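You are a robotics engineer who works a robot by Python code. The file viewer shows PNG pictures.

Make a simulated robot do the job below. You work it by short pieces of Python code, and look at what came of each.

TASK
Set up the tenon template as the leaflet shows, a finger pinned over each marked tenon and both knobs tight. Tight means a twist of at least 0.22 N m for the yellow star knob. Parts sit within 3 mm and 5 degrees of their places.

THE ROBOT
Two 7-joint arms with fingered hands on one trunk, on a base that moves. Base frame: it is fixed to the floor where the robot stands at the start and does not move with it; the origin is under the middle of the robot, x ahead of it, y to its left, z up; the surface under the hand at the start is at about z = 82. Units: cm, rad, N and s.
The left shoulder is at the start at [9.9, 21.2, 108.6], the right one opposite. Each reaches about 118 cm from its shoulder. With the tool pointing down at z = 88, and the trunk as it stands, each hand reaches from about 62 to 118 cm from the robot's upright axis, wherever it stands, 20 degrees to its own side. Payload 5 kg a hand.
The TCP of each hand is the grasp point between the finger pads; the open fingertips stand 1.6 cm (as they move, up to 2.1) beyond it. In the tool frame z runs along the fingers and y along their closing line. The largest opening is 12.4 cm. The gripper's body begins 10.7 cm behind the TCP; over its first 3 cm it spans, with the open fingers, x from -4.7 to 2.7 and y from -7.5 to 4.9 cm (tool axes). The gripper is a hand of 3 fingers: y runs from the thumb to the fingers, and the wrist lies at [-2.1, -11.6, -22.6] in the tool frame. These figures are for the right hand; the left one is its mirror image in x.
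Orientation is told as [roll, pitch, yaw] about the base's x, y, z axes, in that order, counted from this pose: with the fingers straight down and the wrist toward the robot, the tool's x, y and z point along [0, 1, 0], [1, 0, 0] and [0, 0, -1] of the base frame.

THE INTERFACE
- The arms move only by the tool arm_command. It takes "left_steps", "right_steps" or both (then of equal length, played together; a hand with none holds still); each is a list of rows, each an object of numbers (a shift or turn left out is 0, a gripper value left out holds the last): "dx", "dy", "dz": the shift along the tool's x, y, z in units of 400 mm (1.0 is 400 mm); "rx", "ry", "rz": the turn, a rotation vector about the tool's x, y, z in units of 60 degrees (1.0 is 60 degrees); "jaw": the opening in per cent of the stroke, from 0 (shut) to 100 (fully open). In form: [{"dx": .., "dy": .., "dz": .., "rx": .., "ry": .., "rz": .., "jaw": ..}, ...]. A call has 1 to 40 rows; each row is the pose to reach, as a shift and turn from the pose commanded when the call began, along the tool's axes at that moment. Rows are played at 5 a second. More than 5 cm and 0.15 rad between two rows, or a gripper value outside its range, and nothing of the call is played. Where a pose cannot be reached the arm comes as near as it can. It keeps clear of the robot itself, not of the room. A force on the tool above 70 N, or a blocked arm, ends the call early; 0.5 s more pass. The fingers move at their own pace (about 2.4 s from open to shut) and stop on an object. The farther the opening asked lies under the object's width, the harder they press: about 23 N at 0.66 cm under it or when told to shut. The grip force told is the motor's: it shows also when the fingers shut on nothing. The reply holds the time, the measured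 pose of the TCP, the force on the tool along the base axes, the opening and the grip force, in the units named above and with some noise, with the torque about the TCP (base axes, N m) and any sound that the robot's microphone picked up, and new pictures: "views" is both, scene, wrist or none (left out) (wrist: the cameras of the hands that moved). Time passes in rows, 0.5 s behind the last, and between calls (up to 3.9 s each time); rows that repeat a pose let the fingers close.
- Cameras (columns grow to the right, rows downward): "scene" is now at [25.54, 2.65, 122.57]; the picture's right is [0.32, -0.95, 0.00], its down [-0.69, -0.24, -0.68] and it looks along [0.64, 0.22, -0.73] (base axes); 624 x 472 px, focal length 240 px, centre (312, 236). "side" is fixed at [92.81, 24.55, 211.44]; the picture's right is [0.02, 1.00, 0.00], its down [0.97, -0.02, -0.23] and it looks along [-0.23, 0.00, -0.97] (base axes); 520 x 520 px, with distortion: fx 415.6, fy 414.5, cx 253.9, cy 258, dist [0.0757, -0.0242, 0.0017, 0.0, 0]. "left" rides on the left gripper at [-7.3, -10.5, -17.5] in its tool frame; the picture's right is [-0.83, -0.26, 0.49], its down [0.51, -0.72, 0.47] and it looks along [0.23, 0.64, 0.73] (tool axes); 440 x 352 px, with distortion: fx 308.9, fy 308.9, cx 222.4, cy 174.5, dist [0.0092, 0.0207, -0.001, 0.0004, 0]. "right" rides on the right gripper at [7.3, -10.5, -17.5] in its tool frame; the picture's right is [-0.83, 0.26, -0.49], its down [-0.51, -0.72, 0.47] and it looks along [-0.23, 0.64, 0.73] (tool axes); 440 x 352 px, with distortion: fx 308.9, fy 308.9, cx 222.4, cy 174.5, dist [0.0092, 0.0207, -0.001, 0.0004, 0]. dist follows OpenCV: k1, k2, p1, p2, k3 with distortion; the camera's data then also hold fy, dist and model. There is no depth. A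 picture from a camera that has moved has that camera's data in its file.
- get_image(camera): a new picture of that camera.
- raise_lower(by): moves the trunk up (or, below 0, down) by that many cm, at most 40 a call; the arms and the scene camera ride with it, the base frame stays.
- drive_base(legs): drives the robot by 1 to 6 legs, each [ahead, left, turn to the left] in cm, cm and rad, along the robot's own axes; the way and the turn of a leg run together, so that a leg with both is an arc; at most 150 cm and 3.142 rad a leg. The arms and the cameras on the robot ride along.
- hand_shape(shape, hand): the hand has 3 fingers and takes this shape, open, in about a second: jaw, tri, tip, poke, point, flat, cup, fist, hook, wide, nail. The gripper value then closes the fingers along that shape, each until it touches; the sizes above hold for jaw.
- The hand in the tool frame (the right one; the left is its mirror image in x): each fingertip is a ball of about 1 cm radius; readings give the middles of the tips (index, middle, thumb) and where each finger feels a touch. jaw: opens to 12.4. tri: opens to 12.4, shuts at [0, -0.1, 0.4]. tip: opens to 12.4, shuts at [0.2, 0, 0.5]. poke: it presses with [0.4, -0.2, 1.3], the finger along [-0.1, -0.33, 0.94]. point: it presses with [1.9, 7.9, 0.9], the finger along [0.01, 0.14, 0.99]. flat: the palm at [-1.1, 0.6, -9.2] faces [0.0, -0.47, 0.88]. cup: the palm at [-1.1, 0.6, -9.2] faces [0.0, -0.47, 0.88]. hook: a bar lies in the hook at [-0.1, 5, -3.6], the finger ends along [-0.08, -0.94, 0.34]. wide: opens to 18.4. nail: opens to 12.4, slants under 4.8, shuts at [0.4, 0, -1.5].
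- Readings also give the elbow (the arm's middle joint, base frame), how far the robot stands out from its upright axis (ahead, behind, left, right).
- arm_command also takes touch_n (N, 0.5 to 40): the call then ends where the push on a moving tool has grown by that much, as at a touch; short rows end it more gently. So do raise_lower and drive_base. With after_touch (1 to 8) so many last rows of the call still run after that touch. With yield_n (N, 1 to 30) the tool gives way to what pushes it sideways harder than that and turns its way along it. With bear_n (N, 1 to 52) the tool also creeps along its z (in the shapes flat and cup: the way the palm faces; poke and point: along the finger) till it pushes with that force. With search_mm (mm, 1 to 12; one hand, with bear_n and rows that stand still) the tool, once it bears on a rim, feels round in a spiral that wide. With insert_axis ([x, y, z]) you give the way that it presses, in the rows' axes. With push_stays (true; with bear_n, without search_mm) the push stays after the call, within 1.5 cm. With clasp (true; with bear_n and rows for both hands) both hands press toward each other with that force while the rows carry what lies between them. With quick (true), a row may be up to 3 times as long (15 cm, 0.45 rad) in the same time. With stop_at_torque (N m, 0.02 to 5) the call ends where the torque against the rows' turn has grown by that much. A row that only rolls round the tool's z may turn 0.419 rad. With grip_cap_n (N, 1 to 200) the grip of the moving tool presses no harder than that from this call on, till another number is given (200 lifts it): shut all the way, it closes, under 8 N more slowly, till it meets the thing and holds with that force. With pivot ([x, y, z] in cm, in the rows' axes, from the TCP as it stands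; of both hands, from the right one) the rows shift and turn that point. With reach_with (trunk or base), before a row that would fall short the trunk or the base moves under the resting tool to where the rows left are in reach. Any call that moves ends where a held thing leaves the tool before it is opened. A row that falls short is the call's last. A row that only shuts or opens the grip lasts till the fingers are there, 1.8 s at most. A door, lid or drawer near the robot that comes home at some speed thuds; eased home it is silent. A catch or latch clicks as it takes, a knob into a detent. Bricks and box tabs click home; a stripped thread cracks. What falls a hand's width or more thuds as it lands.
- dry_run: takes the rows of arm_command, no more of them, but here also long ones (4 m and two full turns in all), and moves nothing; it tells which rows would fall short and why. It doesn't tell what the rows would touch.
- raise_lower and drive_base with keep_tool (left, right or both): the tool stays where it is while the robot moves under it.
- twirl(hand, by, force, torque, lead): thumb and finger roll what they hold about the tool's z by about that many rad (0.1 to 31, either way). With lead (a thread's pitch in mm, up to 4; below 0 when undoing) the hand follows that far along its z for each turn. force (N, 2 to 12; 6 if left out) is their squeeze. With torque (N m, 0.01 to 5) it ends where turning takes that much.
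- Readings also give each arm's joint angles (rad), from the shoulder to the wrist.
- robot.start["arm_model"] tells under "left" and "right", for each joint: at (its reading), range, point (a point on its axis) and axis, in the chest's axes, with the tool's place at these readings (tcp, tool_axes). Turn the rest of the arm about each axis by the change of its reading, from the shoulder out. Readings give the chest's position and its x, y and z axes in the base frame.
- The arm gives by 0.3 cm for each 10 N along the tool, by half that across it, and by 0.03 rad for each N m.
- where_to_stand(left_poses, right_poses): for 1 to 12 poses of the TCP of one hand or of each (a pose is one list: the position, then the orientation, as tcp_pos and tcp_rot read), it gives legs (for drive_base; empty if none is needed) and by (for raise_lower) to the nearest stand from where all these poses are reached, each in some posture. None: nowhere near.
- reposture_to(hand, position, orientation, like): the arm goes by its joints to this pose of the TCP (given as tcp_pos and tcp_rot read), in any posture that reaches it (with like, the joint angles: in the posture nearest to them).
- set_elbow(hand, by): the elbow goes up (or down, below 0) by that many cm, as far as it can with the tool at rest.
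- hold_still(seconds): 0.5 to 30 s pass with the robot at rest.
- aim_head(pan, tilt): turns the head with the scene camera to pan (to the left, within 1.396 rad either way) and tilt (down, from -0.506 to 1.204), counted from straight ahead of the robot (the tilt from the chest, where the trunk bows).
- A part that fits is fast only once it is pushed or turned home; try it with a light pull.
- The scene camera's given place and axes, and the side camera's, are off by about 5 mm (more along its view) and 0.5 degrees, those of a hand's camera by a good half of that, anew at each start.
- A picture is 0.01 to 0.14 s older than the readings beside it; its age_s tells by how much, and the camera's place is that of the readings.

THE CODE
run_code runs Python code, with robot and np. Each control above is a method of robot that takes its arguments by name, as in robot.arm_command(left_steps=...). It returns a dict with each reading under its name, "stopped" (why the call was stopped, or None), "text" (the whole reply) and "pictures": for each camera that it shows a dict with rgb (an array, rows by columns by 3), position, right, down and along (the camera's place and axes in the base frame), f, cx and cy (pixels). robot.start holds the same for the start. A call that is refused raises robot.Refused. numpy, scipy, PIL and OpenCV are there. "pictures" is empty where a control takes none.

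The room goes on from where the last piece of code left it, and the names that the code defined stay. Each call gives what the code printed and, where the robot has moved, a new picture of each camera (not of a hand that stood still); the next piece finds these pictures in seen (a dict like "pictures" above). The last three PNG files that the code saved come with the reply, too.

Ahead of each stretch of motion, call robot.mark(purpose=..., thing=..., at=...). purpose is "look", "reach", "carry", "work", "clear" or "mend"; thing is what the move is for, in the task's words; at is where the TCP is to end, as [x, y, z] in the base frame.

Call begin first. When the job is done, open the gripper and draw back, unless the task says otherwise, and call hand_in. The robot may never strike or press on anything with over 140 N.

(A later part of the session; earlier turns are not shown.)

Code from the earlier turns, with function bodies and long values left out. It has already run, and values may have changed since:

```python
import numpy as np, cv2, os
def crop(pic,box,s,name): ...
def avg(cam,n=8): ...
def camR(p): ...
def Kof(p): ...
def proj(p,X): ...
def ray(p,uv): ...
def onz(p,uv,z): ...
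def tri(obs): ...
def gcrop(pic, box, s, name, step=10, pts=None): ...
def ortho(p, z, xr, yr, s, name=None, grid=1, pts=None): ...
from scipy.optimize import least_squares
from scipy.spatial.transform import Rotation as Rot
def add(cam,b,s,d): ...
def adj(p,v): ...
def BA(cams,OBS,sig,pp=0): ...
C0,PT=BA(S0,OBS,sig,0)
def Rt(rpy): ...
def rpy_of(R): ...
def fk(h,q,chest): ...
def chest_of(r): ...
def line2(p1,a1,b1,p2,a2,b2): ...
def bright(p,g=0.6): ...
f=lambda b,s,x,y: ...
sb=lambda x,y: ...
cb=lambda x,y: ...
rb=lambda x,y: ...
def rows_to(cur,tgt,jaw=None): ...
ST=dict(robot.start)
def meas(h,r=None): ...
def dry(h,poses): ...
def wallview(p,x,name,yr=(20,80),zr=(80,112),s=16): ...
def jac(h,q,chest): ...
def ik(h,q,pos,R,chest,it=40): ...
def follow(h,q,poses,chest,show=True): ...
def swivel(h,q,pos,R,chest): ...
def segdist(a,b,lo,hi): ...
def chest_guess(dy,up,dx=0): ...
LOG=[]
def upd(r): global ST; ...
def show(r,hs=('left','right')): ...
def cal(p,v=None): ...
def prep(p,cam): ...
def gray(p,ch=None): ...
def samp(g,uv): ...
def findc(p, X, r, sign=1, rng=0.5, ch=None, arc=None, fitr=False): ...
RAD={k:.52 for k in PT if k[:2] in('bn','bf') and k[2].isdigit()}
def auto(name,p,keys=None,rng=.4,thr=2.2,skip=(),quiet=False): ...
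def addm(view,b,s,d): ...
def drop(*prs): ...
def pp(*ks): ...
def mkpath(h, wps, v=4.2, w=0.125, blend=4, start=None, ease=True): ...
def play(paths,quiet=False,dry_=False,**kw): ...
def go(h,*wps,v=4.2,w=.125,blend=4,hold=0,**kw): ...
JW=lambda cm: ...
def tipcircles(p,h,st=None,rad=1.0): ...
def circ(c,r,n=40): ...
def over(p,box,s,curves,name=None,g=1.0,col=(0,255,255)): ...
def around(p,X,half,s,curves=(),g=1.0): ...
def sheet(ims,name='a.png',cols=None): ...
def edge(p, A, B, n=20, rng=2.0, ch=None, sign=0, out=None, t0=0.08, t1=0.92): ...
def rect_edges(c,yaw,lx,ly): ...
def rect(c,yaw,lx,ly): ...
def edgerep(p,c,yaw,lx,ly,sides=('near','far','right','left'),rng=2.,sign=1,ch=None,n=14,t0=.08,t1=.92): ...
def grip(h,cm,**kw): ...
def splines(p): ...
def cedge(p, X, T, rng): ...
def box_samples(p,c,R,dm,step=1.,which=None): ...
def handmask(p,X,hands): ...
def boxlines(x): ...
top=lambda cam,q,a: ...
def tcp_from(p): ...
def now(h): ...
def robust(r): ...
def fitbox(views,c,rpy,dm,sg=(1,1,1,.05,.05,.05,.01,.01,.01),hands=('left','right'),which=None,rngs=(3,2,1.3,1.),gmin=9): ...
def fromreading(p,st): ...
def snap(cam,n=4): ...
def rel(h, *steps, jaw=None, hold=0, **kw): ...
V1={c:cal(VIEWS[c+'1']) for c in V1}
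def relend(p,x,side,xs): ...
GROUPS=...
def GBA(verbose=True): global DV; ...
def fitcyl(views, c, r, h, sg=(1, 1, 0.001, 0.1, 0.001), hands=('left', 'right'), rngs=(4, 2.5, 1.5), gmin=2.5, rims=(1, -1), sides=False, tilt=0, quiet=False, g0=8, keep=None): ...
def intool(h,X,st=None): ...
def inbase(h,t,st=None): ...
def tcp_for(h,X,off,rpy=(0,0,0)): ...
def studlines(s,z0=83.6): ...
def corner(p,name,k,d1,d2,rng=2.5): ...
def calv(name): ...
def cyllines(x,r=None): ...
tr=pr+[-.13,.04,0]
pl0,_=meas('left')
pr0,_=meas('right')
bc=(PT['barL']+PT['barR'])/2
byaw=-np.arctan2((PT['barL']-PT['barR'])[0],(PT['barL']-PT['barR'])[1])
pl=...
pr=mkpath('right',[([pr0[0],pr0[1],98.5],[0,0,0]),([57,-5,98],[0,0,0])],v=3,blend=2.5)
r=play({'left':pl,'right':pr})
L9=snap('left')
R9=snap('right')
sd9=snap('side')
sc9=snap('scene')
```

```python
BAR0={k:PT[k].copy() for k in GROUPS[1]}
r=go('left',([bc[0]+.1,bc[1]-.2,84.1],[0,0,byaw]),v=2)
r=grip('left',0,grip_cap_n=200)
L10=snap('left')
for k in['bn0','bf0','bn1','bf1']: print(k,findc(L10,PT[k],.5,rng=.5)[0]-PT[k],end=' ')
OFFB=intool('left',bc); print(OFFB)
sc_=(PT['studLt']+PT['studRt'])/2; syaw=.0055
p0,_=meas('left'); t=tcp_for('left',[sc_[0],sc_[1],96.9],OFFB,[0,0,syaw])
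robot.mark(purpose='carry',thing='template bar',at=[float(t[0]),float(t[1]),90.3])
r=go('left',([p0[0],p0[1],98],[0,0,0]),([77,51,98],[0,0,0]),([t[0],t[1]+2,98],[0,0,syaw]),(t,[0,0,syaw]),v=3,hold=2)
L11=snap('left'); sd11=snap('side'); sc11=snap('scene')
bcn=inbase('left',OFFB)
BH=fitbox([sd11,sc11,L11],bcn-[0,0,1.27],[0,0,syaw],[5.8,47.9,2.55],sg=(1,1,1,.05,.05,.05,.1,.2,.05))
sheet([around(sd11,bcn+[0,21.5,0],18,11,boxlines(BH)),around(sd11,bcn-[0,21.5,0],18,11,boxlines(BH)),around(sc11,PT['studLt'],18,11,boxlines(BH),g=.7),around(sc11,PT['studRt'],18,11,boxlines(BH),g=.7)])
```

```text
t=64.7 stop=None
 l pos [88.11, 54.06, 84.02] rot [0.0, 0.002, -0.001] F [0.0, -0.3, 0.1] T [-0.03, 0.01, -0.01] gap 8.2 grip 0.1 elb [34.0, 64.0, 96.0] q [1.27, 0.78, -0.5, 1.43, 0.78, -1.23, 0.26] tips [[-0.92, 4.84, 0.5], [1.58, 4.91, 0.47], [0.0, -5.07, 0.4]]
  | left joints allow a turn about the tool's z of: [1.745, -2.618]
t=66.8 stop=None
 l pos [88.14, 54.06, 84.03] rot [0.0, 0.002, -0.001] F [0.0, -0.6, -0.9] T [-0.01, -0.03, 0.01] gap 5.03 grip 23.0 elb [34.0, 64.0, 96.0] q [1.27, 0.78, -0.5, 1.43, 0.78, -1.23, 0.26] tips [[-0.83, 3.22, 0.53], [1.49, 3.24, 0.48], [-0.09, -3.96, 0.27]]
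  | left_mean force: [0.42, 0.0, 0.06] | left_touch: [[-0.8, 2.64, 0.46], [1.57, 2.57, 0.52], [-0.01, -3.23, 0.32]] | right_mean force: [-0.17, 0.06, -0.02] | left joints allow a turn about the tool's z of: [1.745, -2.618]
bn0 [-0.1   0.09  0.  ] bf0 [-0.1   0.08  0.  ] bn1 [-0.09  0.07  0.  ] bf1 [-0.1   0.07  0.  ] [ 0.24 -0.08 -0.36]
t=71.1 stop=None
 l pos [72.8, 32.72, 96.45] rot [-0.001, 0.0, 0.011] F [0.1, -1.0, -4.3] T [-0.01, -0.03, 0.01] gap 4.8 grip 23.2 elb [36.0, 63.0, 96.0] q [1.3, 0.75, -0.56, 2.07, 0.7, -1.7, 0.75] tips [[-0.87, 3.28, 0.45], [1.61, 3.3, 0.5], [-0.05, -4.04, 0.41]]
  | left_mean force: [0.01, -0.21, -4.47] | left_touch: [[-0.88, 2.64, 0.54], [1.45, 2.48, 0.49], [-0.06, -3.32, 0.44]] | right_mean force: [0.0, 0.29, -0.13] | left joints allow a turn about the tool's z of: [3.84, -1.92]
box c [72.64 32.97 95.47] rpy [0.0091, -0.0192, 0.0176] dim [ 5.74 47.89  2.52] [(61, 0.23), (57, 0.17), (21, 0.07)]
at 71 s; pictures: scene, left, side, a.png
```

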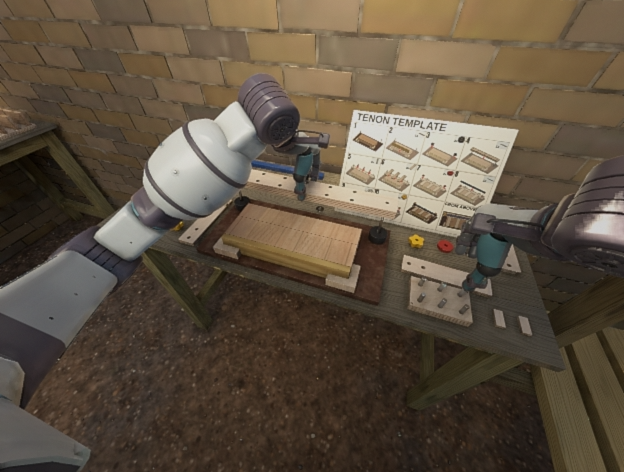

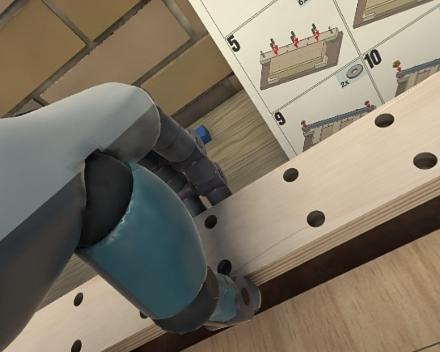

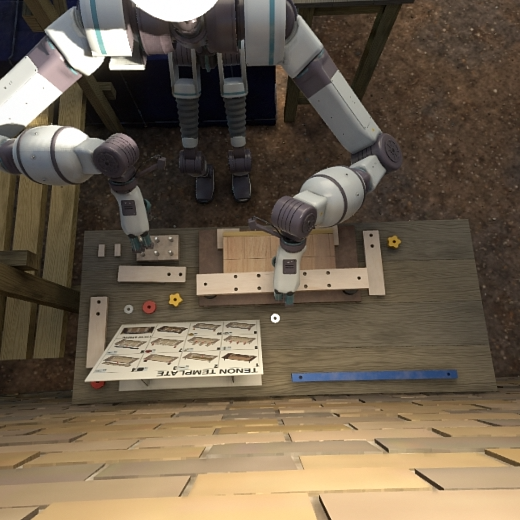

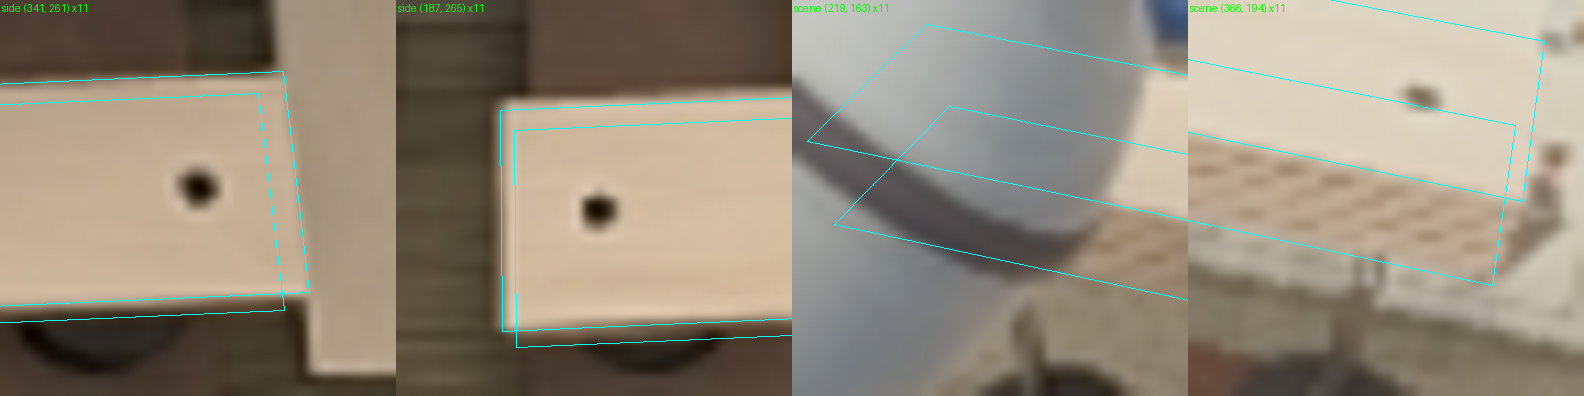

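```python
def blob(p,u,rad=3,bright_=True):
    g=gray(p); u=np.array(u,float)
    for _ in range(4):
        i,j=int(round(u[1])),int(round(u[0])); w=g[i-rad:i+rad+1,j-rad:j+rad+1]; w=w if bright_ else -w
        w=np.clip(w-(w.max()*.4+np.median(w)*.6),0,None); Y,X=np.mgrid[i-rad:i+rad+1,j-rad:j+rad+1]; u=np.array([(w*X).sum(),(w*Y).sum()])/w.sum()
    return u
for k in('studLt','studRt'):
    for p in(V1['side'],sd9): print(k,onz(cal(p),blob(p,proj(cal(p),PT[k])[0]),PT[k][2]),PT[k])
Rb=Rot.from_euler('z',byaw).as_matrix(); BM={k:Rb.T@(v-bc) for k,v in BAR0.items()}
print({k:v.round(2).tolist() for k,v in BM.items()})
BM={'barR':np.array([0,-21.46,0]),'barL':np.array([0,21.46,0])}
for i in range(5): BM['bn%d'%i]=np.array([-1.8,(i-2)*6.49,0]); BM['bf%d'%i]=np.array([1.8,(i-2)*6.49,0])
def fitholes(views,M,c,rpy,rad=None,rng=.45,thr=3.5,sg=(1,1,1,.05,.05,.05),hands=('left','right'),quiet=False):
    x=np.r_[c,rpy].astype(float); x0=x.copy(); W=lambda x,k:x[:3]+Rot.from_euler('xyz',x[3:]).apply(M[k]); D=[]
    for it in range(2):
        D=[]
        for p in views:
            H,Wd=p['rgb'].shape[:2]
            for k in M:
                X=W(x,k); u=proj(p,X)[0]
                if not(7<u[0]<Wd-7 and 7<u[1]<H-7) or (X-p['position'])@p['along']<5: continue
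                if hands and not handmask(p,X[None],hands)[0] and p['cam'] in('scene','side'): continue
                cc,uv,s,_=findc(p,X,rad or RAD[k]-.02,rng=rng if it==0 else .2)
                if s>thr and np.linalg.norm(cc-X)<rng*1.4: D.append((p,k,uv,{'side':.15,'scene':.3}.get(p['cam'],.6)))
        fn=lambda x:np.concatenate([(proj(p,W(x,k))[0]-uv)/s for p,k,uv,s in D])
        x=least_squares(lambda x:np.r_[robust(fn(x)/2)*2,(x-x0)/sg],x).x
    r=np.linalg.norm(fn(x).reshape(-1,2),axis=1)
    if not quiet: print('pose',x[:3],x[3:].round(4).tolist(),{c:[round(float(a),1) for a,d in zip(r,D) if d[0]['cam']==c] for c in {d[0]['cam'] for d in D}})
    return x
def wpt(x,v): return x[:3]+Rot.from_euler('xyz',x[3:6]).apply(v)
R11=snap('right'); sc11=cal(sc11)
xb=fitholes([sd11,sc11,L11,R11],BM,bcn-[.16,0,0],[0.005,0,.013])
for k,s in(('barL','studLt'),('barR','studRt')): q=wpt(xb,BM[k]-[0,0,2.55]); print(k,q,'to stud',PT[s]-q)
over(R11,(0,0,220,176),4,[circ(wpt(xb,BM['barR']),.45),circ(PT['studRt'],.4)],'a.png')
```

```text
studLt [72.61 54.54 93.37] [72.65 54.49 93.37]
studLt [72.63 54.53 93.37] [72.65 54.49 93.37]
studRt [72.89 11.58 93.37] [72.8  11.54 93.37]
studRt [72.89 11.58 93.37] [72.8  11.54 93.37]
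{'bf0': [1.8, -12.97, -0.01], 'bf1': [1.8, -6.47, -0.0], 'bf2': [1.79, 0.02, -0.0], 'bf3': [1.8, 6.5, -0.01], 'bf4': [1.79, 12.99, -0.01], 'bn0': [-1.8, -12.97, -0.0], 'bn1': [-1.8, -6.47, -0.01], 'bn2': [-1.8, 0.02, -0.0], 'bn3': [-1.82, 6.5, -0.0], 'bn4': [-1.81, 12.98, -0.0], 'barL': [0.0, 21.46, -0.01], 'barR': [0.0, -21.46, 0.01]}
pose [72.59 32.98 96.77] [0.0043, 0.0106, 0.015] {'side': [0.5, 1.0, 0.7, 0.5, 1.0, 0.2, 0.7, 0.4, 1.4, 1.0], 'left': [1.2, 1.0, 0.2, 0.4, 1.8, 0.5, 1.1], 'right': [1.4], 'scene': [1.6, 0.7, 0.7, 0.6, 0.1, 0.7, 0.9, 0.2, 0.4]}
barL [72.24 54.45 94.31] to stud [ 0.41  0.04 -0.94]
barR [72.89 11.53 94.13] to stud [-0.09  0.01 -0.75]
at 71 s; pictures: a.png
```

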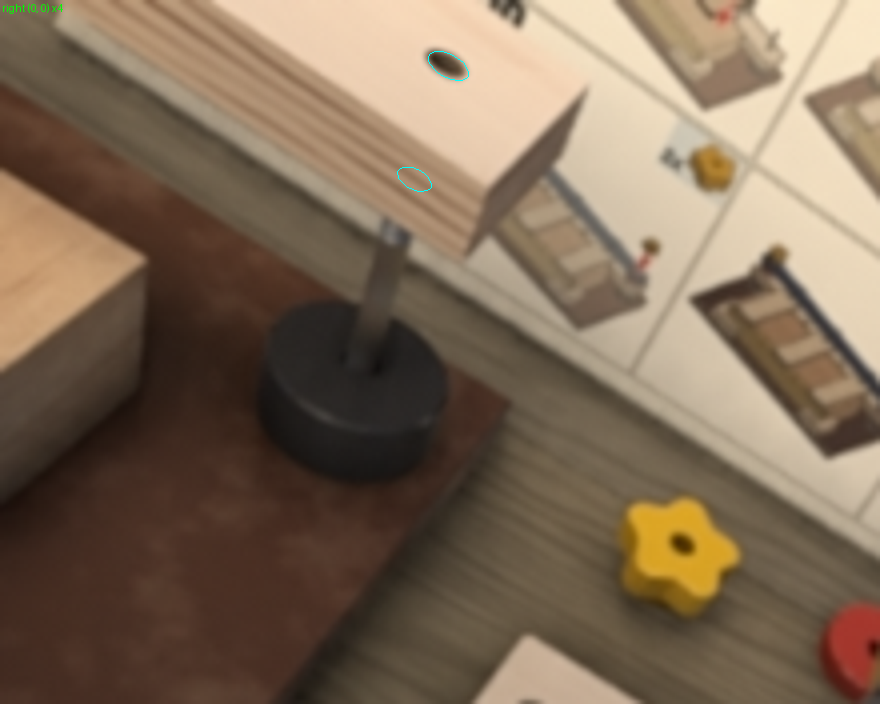

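```python
STL=np.array([72.62,54.53,93.37]); STR=np.array([72.88,11.57,93.37])
def barstate(M=BM,th=2.55,ends=('barL','barR'),x=None,rad=None,thr=3.5,cams=('side','scene','left','right')):
    global VV
    VV=[snap(c,3) for c in cams]
    x=fitholes(VV,M,x[:3],x[3:],rad=rad,thr=thr)
    dl=STL-wpt(x,M[ends[0]]-[0,0,th]); dr=STR-wpt(x,M[ends[1]]-[0,0,th])
    print('L to stud',dl,'R to stud',dr,'-> shift',(dl+dr)/2,'yaw %.4f roll %.4f'%((dr[0]-dl[0])/42.93,(dl[2]-dr[2])/42.93)); return x,dl,dr
def follow_pose(h,x,st0):
    p0,R0_=meas(h,st0); p1,R1=meas(h); D=R1@R0_.T
    return np.r_[p1+D@(x[:3]-p0),Rot.from_matrix(D@Rot.from_euler('xyz',x[3:6]).as_matrix()).as_euler('xyz')]
st0=dict(ST); d=np.array([.19,.06,-.5,-.002,-.008,-.0088])
r=rel('left',d*.6,d,hold=1)
xb,dl,dr=barstate(x=follow_pose('left',xb,st0))
```

```text
t=72.1 stop=None
 l pos [73.19, 32.8, 96.02] rot [-0.006, -0.011, 0.003] F [0.0, 0.0, -4.4] T [0.01, 0.0, 0.01] gap 4.8 grip 23.0 elb [35.0, 63.0, 96.0] q [1.29, 0.75, -0.56, 2.07, 0.7, -1.68, 0.74] tips [[-0.87, 3.28, 0.45], [1.61, 3.3, 0.5], [-0.05, -4.04, 0.41]]
  | left_touch: [[-0.82, 2.55, 0.45], [1.51, 2.53, 0.51], [-0.15, -3.29, 0.38]] | left joints allow a turn about the tool's z of: [3.84, -1.92]
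pose [72.84 32.99 96.4 ] [-0.0051, -0.0009, 0.0094] {'side': [1.8, 1.1, 0.1, 0.4, 1.1, 0.3, 1.3, 0.5, 0.9], 'left': [6.5, 4.9, 3.6, 2.8, 3.6, 1.7, 2.1, 2.5], 'right': [2.2], 'scene': [1.5, 1.8, 0.8, 1.7, 1.3, 0.8, 0.6, 0.8, 0.6]}
L to stud [-0.02  0.1  -0.37] R to stud [-0.16  0.05 -0.59] -> shift [-0.09  0.08 -0.48] yaw -0.0033 roll 0.0051
at 72 s; pictures: scene, left, side
```

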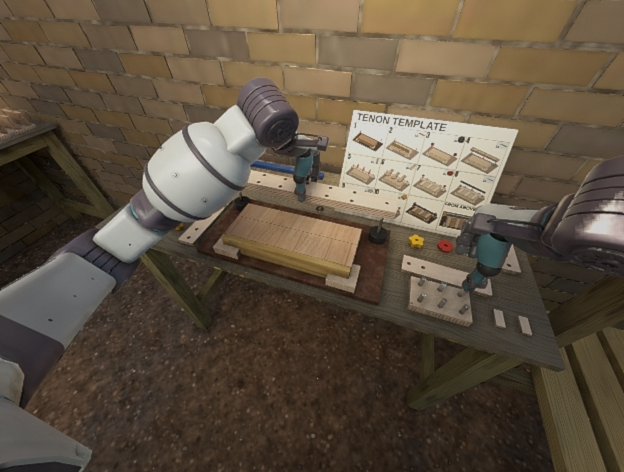

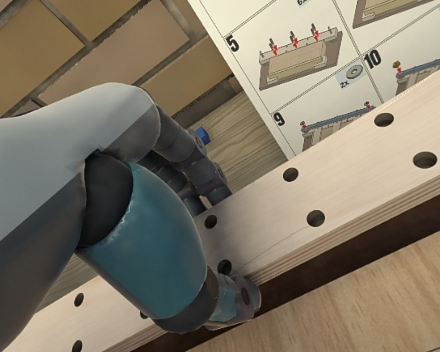

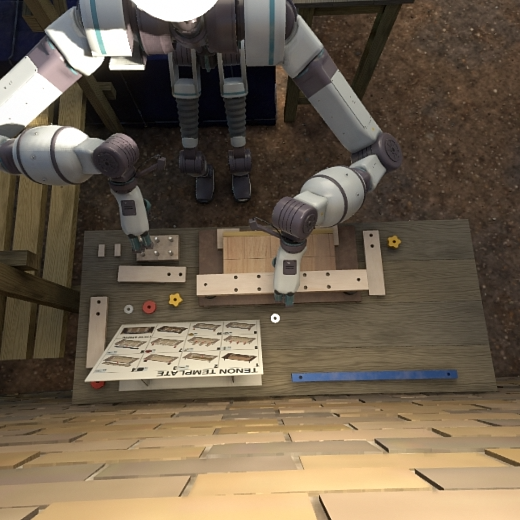

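```python
def tcp0(p):
    q=dict(p); q['raw']=p['raw0']; a,b=tcp_from(q); return np.r_[a,rpy_of(b)].round(3).tolist()
print(tcp0(L11),L11['st']['left_tcp_pos'],L11['st']['left_tcp_rot']); print(tcp0(VV[2]),ST['left_tcp_pos'],ST['left_tcp_rot'])
def useraw(p):
    q=dict(p); q['raw']=p.get('raw0',p['raw']); return cal(q)
for vs in([sd11,sc11,R11],[VV[0],VV[1],VV[3]]): x=fitholes(vs,BM,xb[:3]+(0 if vs[0] is VV[0] else np.array([-.25,0,.37])),xb[3:]+(0 if vs[0] is VV[0] else np.array([.009,0,.006])))
for p,x0 in((L11,xb+[-.25,0,.37,.009,0,.006]),(VV[2],xb)):
    for q in(p,useraw(p)): fitholes([q],BM,x0[:3],x0[3:],sg=(1,1,.01,.001,.001,.05))
```

```text
[72.656, 32.601, 96.513, -0.0, 0.002, 0.01] [72.8, 32.72, 96.45] [-0.001, 0.0, 0.011]
[72.912, 32.578, 96.045, -0.005, -0.008, 0.002] [73.19, 32.8, 96.02] [-0.006, -0.011, 0.003]
pose [72.58 32.98 96.78] [0.0062, 0.0063, 0.0143] {'side': [0.6, 0.8, 0.4, 0.9, 0.8, 0.2, 0.6, 0.2, 1.3, 0.9], 'right': [1.7], 'scene': [1.2, 0.5, 0.6, 0.5, 0.1, 0.7, 0.8, 0.5, 0.4]}
pose [72.8  32.99 96.35] [-0.0039, -0.0111, 0.0091] {'side': [1.2, 0.3, 0.6, 0.7, 0.5, 0.6, 0.5, 0.5, 0.5], 'right': [1.9], 'scene': [0.4, 0.7, 0.4, 0.5, 0.5, 0.5, 0.0, 0.4, 0.4]}
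pose [72.6  32.98 96.77] [0.0039, -0.0009, 0.0162] {'left': [0.9, 0.8, 0.1, 0.4, 1.5, 0.8, 1.4]}
pose [72.48 32.86 96.77] [0.004, -0.0009, 0.0151] {'left': [0.2, 0.4, 0.0, 0.3, 1.1, 0.3, 0.3]}
pose [72.96 33.05 96.39] [-0.0051, -0.0009, 0.0096] {'left': [1.9, 1.4, 0.2, 0.4, 2.2, 1.1, 1.9, 2.1]}
pose [72.69 32.83 96.39] [-0.0051, -0.0009, 0.0084] {'left': [1.7, 1.3, 0.1, 0.4, 2.0, 0.9, 1.3, 1.5]}
at 72 s; pictures: none, as the robot has not moved
```

```python
def refine(hs=('left','right')):
    for h in hs:
        p=prep(robot.get_image(camera=h)['pictures'][h],h); pos,R=tcp_from(p); l=LOG[-1]
        ST[h+'_tcp_pos']=((pos+np.array(l[h+'_tcp_pos']))/2).round(3).tolist(); ST[h+'_tcp_rot']=((rpy_of(R)+np.array(l[h+'_tcp_rot']))/2).round(4).tolist()
def upd(r):
    for k,v in r.items():
        if k not in('pictures','text'): ST[k]=v
    LOG.append({k:v for k,v in r.items() if k!='pictures'}); refine(); return r
refine()
robot.mark(purpose='work',thing='template bar',at=[72.95,32.8,90.3])
st0=dict(ST); a=np.array([-.06,.07,0,.004,.003,-.003]); dz=lambda z:a+[0,0,-z,0,0,0]
r=rel('left',*[dz(z) for z in(.15,.35,.55,.75,.95,1.2,1.5,1.8)],hold=1,touch_n=7)
xb,dl,dr=barstate(x=follow_pose('left',xb,st0),cams=('side','scene','right'))
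```

```text
t=74.1 stop=None
 l pos [73.0, 32.81, 94.42] rot [0.003, -0.006, -0.008] F [-0.6, -0.3, -3.4] T [0.01, -0.01, 0.04] gap 4.8 grip 23.5 elb [34.0, 63.0, 95.0] q [1.26, 0.76, -0.57, 2.06, 0.68, -1.65, 0.73] tips [[-0.87, 3.28, 0.45], [1.61, 3.3, 0.5], [-0.05, -4.04, 0.41]]
  | left_touch: [[-0.85, 2.49, 0.5], [1.51, 2.5, 0.47], [-0.1, -3.26, 0.35]] | left joints allow a turn about the tool's z of: [3.84, -1.92]
pose [72.83 33.11 94.58] [0.0054, -0.0116, 0.0059] {'side': [8.9, 3.0, 0.3, 0.3, 0.7, 0.8, 0.3, 0.4, 0.9, 0.8], 'right': [0.8], 'scene': [0.3, 0.8, 0.2, 0.3, 0.5, 0.8, 0.2, 0.6, 0.9]}
L to stud [-0.11 -0.06  1.23] R to stud [-0.11 -0.1   1.46] -> shift [-0.11 -0.08  1.34] yaw 0.0000 roll -0.0054
at 74 s; pictures: scene, left, side
```

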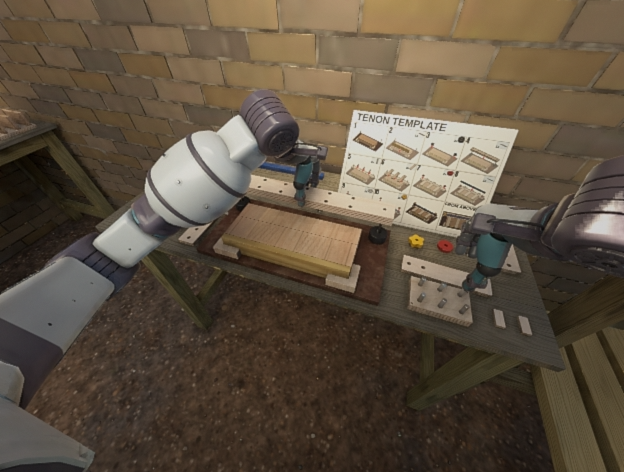

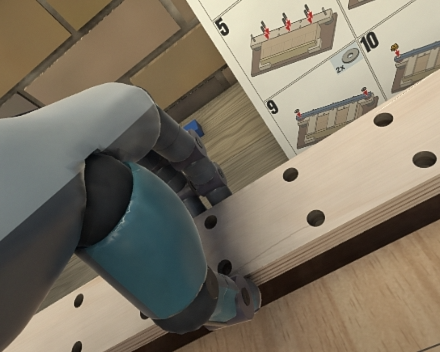

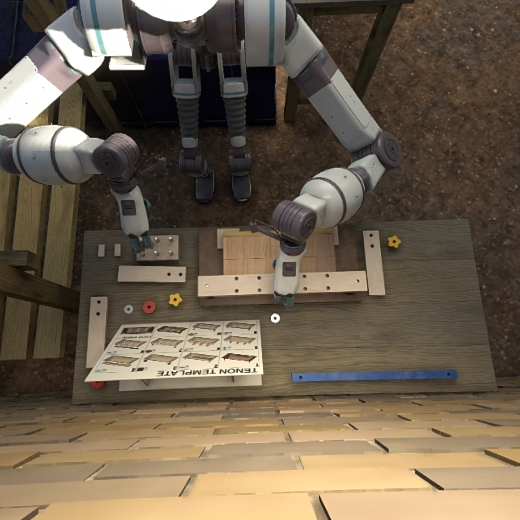

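```python
st0=dict(ST); a=np.array([-.06,-.04,0,-.002,.004,0]); dz=lambda z:a+[0,0,-z,0,0,0]
r=rel('left',*[dz(z) for z in np.r_[np.arange(.4,3.7,.45),3.85,4.05]],hold=1,touch_n=7)
xb,dl,dr=barstate(x=follow_pose('left',xb,st0),cams=('side','scene','right'))
```

```text
t=76.6 stop=None
 l pos [72.94, 32.78, 90.23] rot [-0.001, 0.002, -0.005] F [0.9, 1.5, -0.6] T [-0.01, 0.12, 0.07] gap 4.78 grip 22.9 elb [33.0, 63.0, 94.0] q [1.21, 0.77, -0.6, 2.05, 0.64, -1.58, 0.74] tips [[-0.87, 3.28, 0.45], [1.61, 3.12, 0.48], [0.0, -3.97, 0.25]]
  | left_touch: [[-0.93, 2.65, 0.46], [1.47, 2.51, 0.48], [-0.12, -3.47, 0.47]] | left joints allow a turn about the tool's z of: [3.84, -0.698]
pose [72.75 33.05 90.59] [-0.0045, 0.0057, 0.0034] {'side': [3.9, 1.5, 0.6, 0.5, 1.1, 0.6, 0.9, 0.3, 0.3, 0.6], 'right': [0.7], 'scene': [0.7, 0.2, 0.4, 0.4, 0.7, 0.6, 0.7, 0.7, 0.6]}
L to stud [-0.04  0.03  5.43] R to stud [ 0.07 -0.01  5.23] -> shift [0.01 0.01 5.33] yaw 0.0026 roll 0.0045
at 77 s; pictures: scene, left, side
```

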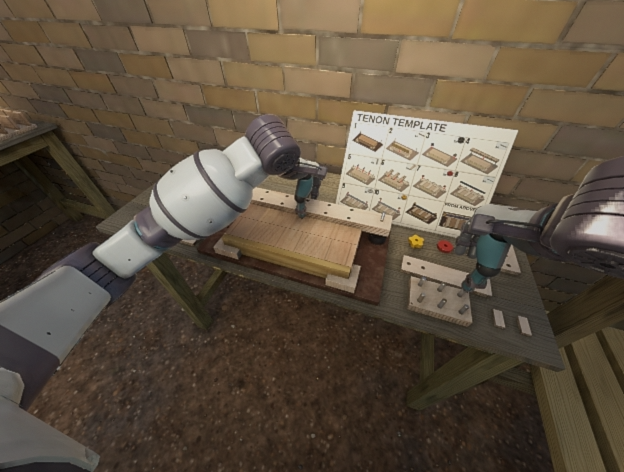

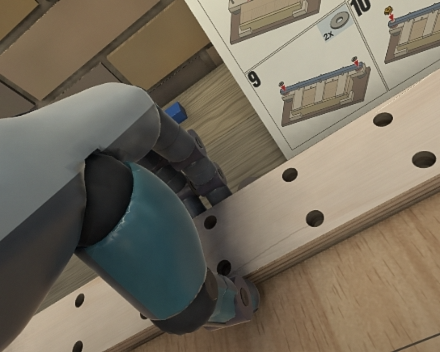

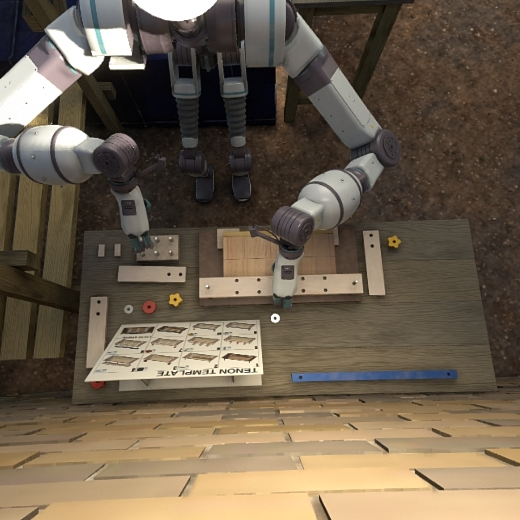

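```python
robot.mark(purpose='clear',thing='template bar',at=[62,69,99])
pos,R=meas('left')
r=play({'left':[(pos+[0,0,.2],R,None),(pos+[0,0,.25],R,JW(6.0)),(pos+[0,0,.3],R,JW(6.0)),(pos+[0,0,.3],R,JW(6.0))]})
sd12=snap('side'); sc12=snap('scene'); R12=snap('right'); L12=snap('left')
xb=fitholes([sd12,sc12,R12,L12],{k:v for k,v in BM.items() if k[:3]!='bar'},[72.75,33.05,88.7],[0,0,.006])
if abs(xb[2]-88.7)<.25 and abs(xb[3])<.008:
    wp=[([pos[0],pos[1],97],[0,0,0],JW(6.8)),([68,48,100],[0,0,-.5]),([62,69,99],[0,0,-np.pi/2])]
    print(go('left',*wp,dry_=True)); r=go('left',*wp)
```

```text
t=78.3 stop=None
 l pos [72.83, 32.82, 90.47] rot [-0.002, 0.0, -0.007] F [-1.0, -0.6, 0.4] T [-0.05, 0.01, 0.0] gap 5.97 grip 0.2 elb [33.0, 63.0, 94.0] q [1.21, 0.77, -0.6, 2.05, 0.65, -1.59, 0.74] tips [[-0.85, 3.99, 0.48], [1.63, 4.03, 0.44], [0.03, -4.11, 0.31]]
  | left joints allow a turn about the tool's z of: [3.84, -1.92]
pose [72.79 33.01 88.74] [-0.0016, 0.0055, 0.0053] {'side': [1.1, 0.8, 0.9, 0.4, 1.4, 1.4, 1.1, 1.3], 'left': [0.8, 0.8, 1.1, 1.0, 1.8, 1.3, 2.1], 'right': [1.8], 'scene': [0.0, 0.4, 0.2, 0.2, 0.5, 0.5, 0.3, 0.3]}
every row is in reach
t=82.0 stop=None
 l pos [61.96, 69.14, 98.88] rot [0.003, -0.003, -1.57] F [0.1, 0.5, 0.0] T [0.02, 0.02, 0.01] gap 6.65 grip 0.0 elb [22.0, 76.0, 109.0] q [1.21, 1.21, -0.33, 1.41, 1.9, -1.85, -1.4] tips [[-0.91, 4.31, 0.56], [1.56, 4.43, 0.48], [-0.01, -4.46, 0.37]]
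  | left joints allow a turn about the tool's z of: [1.571, -1.745]
at 82 s; pictures: scene, left, side
```

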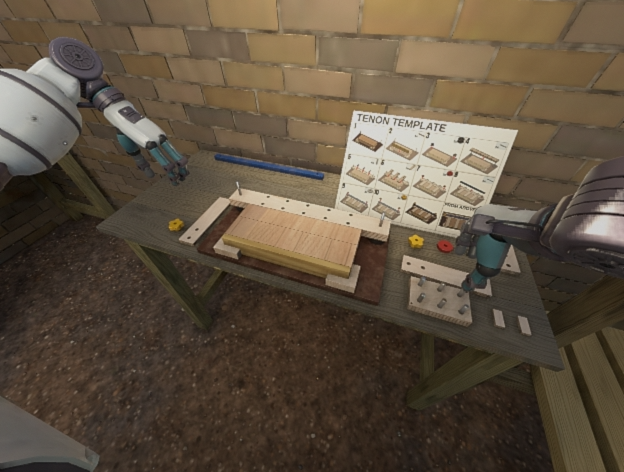

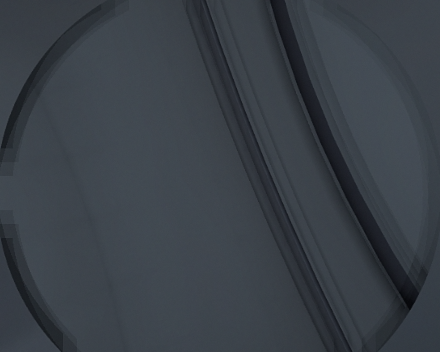

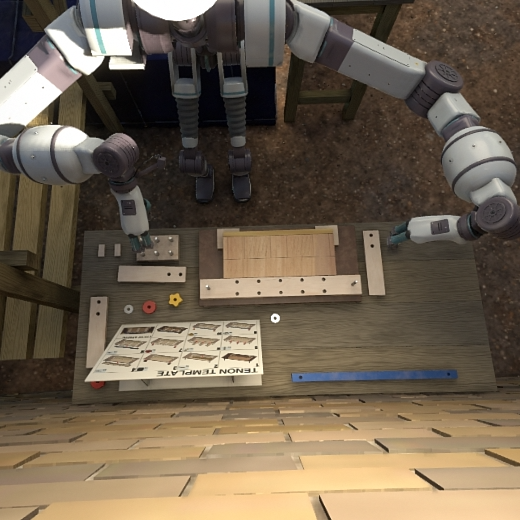

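```python
robot.mark(purpose='reach',thing='pins',at=[56.4,-0.6,86.2])
r=upd(robot.hand_shape(shape='tri',hand='right')); show(r,('right',))
sd13=snap('side'); sc13=snap('scene'); R13=snap('right',6)
for k in BM:
    if k[:3]!='bar': PT['B'+k[1:]]=wpt(xb,BM[k]); RAD['B'+k[1:]]=.5
BK=[k for k in PT if k[0]=='B']; GROUPS.append(BK)
auto('side13',sd13,keys=BK+['fA1','fA2','knobR','redA','fC1','fC2','knobL','blueL','blueR'],quiet=True); auto('scene13',sc13,keys=BK+['fA1','fA2','knobR','redA','fC1','fC2','knobL'],quiet=True)
auto('left12',L12,keys=['Bn0','Bf0','Bn1','Bf1','Bf2','Bn4','Bf4'],thr=5); auto('right13',R13,keys=['fA1','fA2','knobR','Bn0','Bf0'],thr=4)
GBA(); pp('Bn0','Bf0','Bn2','Bf2','Bn4','Bf4'); pp('pn0','pn1','pn2','pf0','pf1','pf2')
R13=calv('right13')
PK=['pn0','pn1','pn2','pf0','pf1','pf2']
over(R13,(70,195,250,340),8,[circ(PT[k],.45) for k in PK]+[circ(PT[k]-[0,0,2.4],.48) for k in PK]+tipcircles(R13,'right',rad=.85),'a.png',.7)
```

```text
t=82.9 stop=None
 r pos [56.91, -4.73, 98.19] rot [-0.004, -0.004, -0.004] F [0.2, -0.2, 0.6] T [0.01, 0.03, -0.04] gap 12.01 grip 0.0 elb [36.0, -48.0, 110.0] q [1.67, 0.97, -1.09, 2.46, -2.27, 1.7, -1.84] tips [[1.25, 6.69, 0.53], [-1.22, 7.09, 0.54], [-0.03, -7.1, 0.26]]
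left12 Bn0(-0.01,-0.02|8.5) Bf0(-0.01,-0.03|9.1) Bn1(-0.01,-0.04|8.0) Bf1(-0.01,-0.04|8.6) Bf2(-0.02,-0.06|5.2) Bf4(-0.03,-0.14|8.6)
right13 fA1(0.04,0.07|6.4) fA2(0.02,0.06|6.3) knobR(0.05,0.06|5.3) Bf0(0.07,0.11|8.0)
scene [-0.55  0.22  0.88] [-0.4   0.09  0.16] +- [0.17 0.15 0.14]
side [ 0.18  0.26 -0.35] [-0.11 -0.04 -0.26] +- [0.24 0.3  0.15]
left [-0.04 -0.01  0.15] [ 0.01  0.26 -0.29] +- [0.15 0.15 0.12]
right [ 0.28  0.37 -0.24] [-0.31 -0.23 -0.02] +- [0.15 0.15 0.13]
cost 63 n 1002 bad [] abs sd [0.18 0.17 0.13]
Bn0 [71.09 20.05 88.73]  Bf0 [74.69 20.07 88.73]  Bn2 [71.   33.07 88.73]  Bf2 [74.61 33.06 88.73]  Bn4 [70.93 46.04 88.73]  Bf4 [74.55 46.02 88.72]
pn0 [56.27 -0.62 86.69]  pn1 [56.4  -4.98 86.76]  pn2 [56.36 -9.42 86.72]  pf0 [60.76 -0.62 86.57]  pf1 [60.75 -5.   86.7 ]  pf2 [60.79 -9.43 86.69]
at 83 s; pictures: scene, right, side, a.png
```

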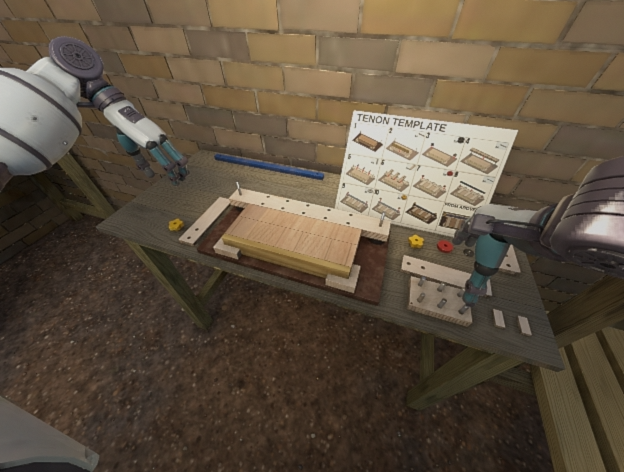

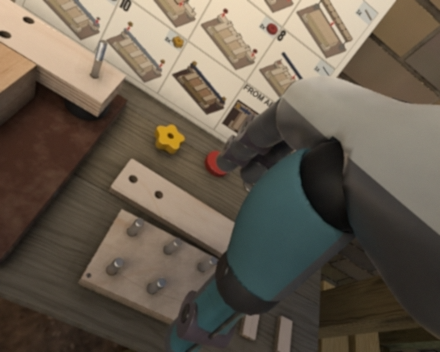

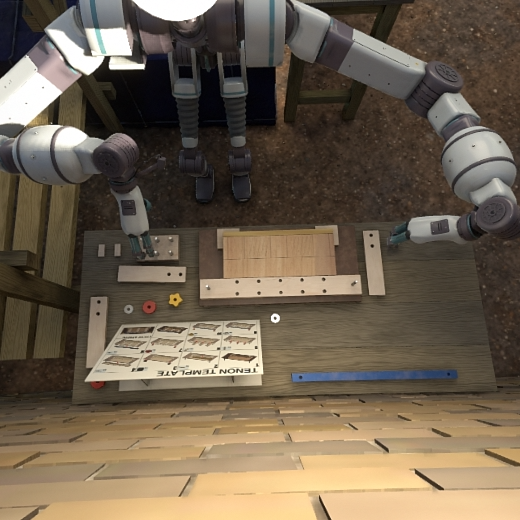

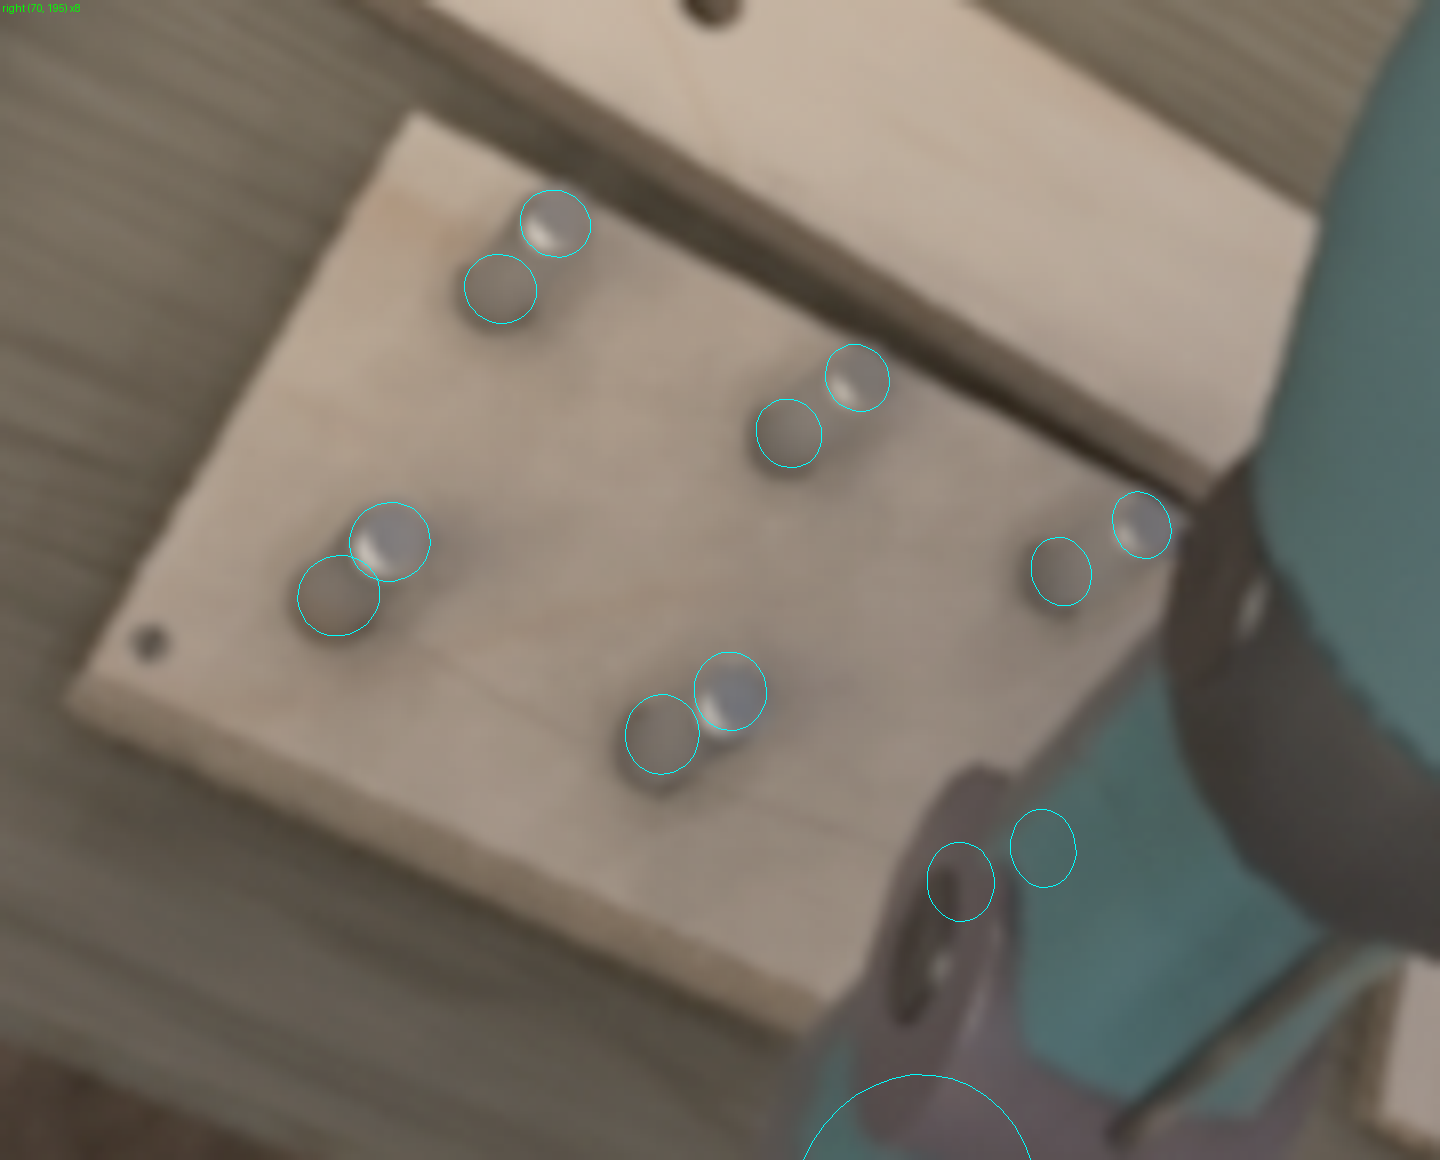

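```python
PIN={'pn0':[56.33,-.62],'pn1':[56.35,-5.01],'pn2':[56.37,-9.41],'pf0':[60.74,-.61],'pf1':[60.76,-5.0],'pf2':[60.78,-9.41]}
RO=np.array([-.12,-.05])
x,y=np.array(PIN['pn0'])+RO+[.1,0]
r=go('right',([x,y,94],[0,0,0],JW(2.2)),([x,y,89.3],[0,0,0]),v=1.6,hold=2)
R14=snap('right',6); sc14=snap('scene')
auto('right14',R14,keys=['fA1','fA2','knobR','Bn0','Bf0'],thr=4)
pl_=[circ(list(PIN[k])+[86.7],.48) for k in PIN]
sheet([around(R14,meas('right')[0]-[0,0,1],60,7,pl_+tipcircles(R14,'right',rad=.8),.7),around(sc14,meas('right')[0],26,16,pl_+tipcircles(sc14,'right',rad=.8),.7)])
```

```text
t=85.4 stop=None
 r pos [56.41, -0.76, 89.06] rot [0.002, 0.0, 0.006] F [0.5, -0.7, 0.3] T [0.02, 0.01, 0.0] gap 2.4 grip 0.1 elb [36.0, -46.0, 104.0] q [1.54, 0.89, -1.22, 2.44, -2.5, 1.65, -1.78] tips [[1.15, 1.99, 0.39], [-1.15, 2.11, 0.36], [-0.04, -2.16, 0.3]]
  | left_mean force: [-0.05, 0.04, -0.02] | right_mean force: [0.25, 0.13, 0.08] | right joints allow a turn about the tool's z of: [4.887, -1.047]
right14 fA1(0.15,0.02|5.6) knobR(0.21,0.01|4.7)
at 85 s; pictures: scene, right, side, a.png
```

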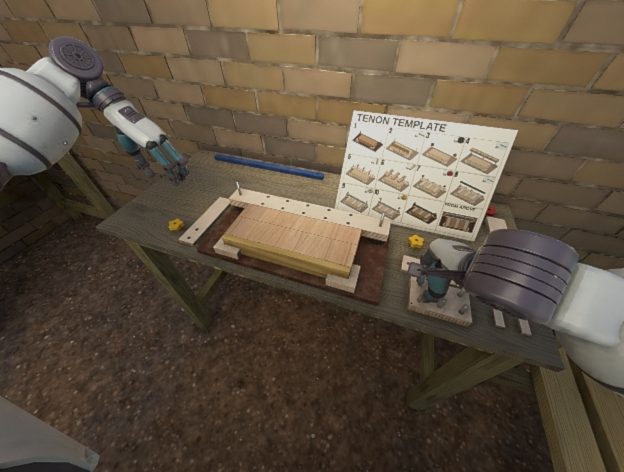

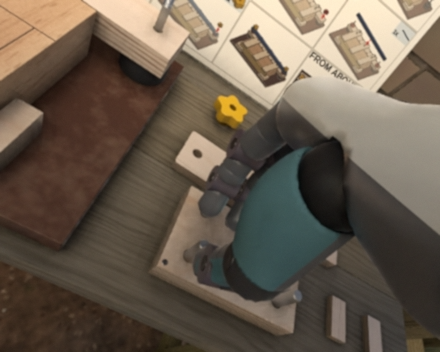

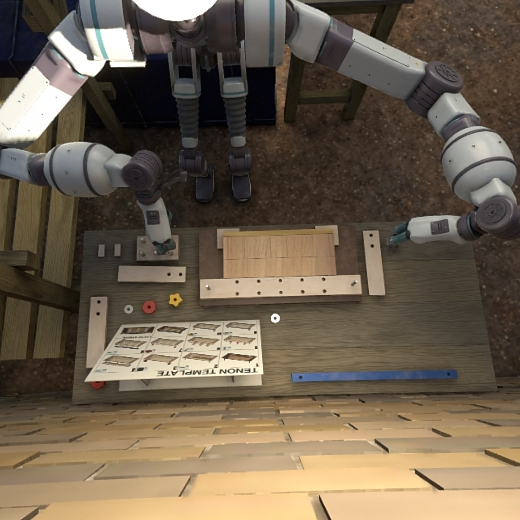

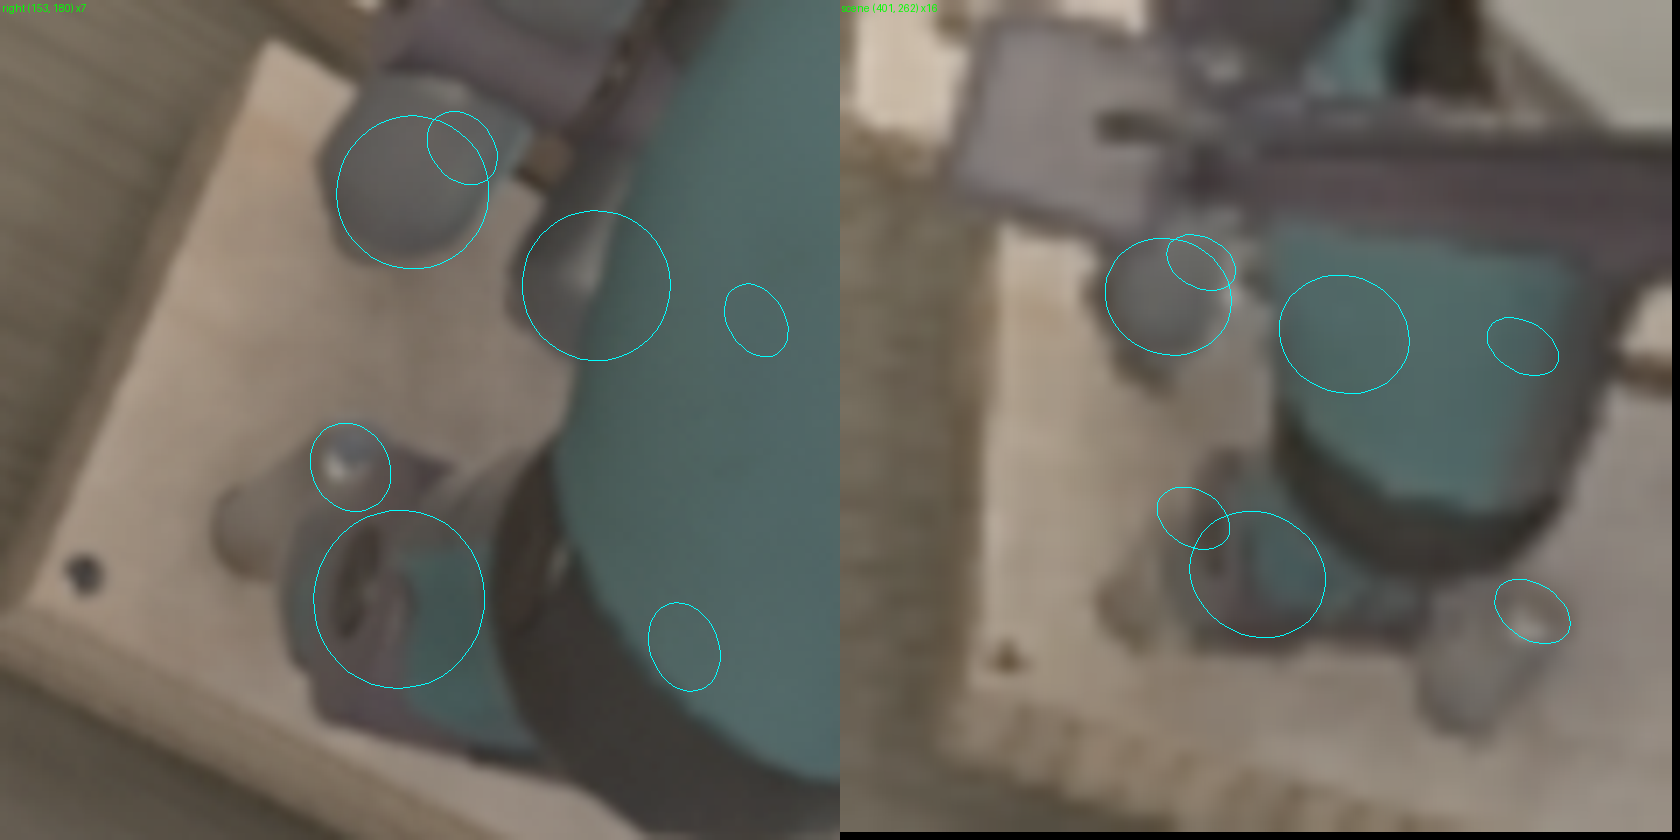

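```python
p0,_=meas('right'); print(p0)
r=go('right',([56.35,-.67,86.25],[0,0,0]),v=1.2)
r=grip('right',0,grip_cap_n=14)
R15=snap('right',6)
around(R15,meas('right')[0],50,8,pl_+tipcircles(R15,'right',rad=.8),.7).save('a.png')
```

```text
[56.44 -0.75 89.07]
t=86.9 stop=None
 r pos [56.37, -0.58, 86.08] rot [0.004, 0.0, -0.004] F [0.4, -0.6, 0.0] T [-0.01, -0.01, 0.0] gap 2.42 grip 0.2 elb [36.0, -46.0, 103.0] q [1.5, 0.89, -1.25, 2.42, -2.57, 1.62, -1.76] tips [[1.15, 1.99, 0.39], [-1.17, 2.06, 0.47], [-0.04, -2.16, 0.3]]
  | right_touch: [-, [-0.15, 4.04, -0.65], -] | right joints allow a turn about the tool's z of: [4.887, -1.047]
t=88.5 stop=None
 r pos [56.31, -0.57, 86.13] rot [0.004, 0.0, -0.003] F [-3.6, 0.2, -0.7] T [-0.03, -0.01, -0.02] gap 0.02 grip 14.7 elb [36.0, -46.0, 103.0] q [1.5, 0.89, -1.26, 2.42, -2.57, 1.62, -1.76] tips [[1.12, 0.87, 0.47], [-1.13, 0.44, 0.52], [-0.04, -1.28, 0.39]]
  | left_mean force: [0.03, 0.1, 0.13] | right_mean force: [-0.59, -0.22, 0.09] | right_touch: [[0.54, 0.29, 0.37], [-0.38, 0.32, 0.53], [0.05, -0.33, 0.52]] | right joints allow a turn about the tool's z of: [4.887, -1.047]
at 88 s; pictures: scene, right, side, a.png
```

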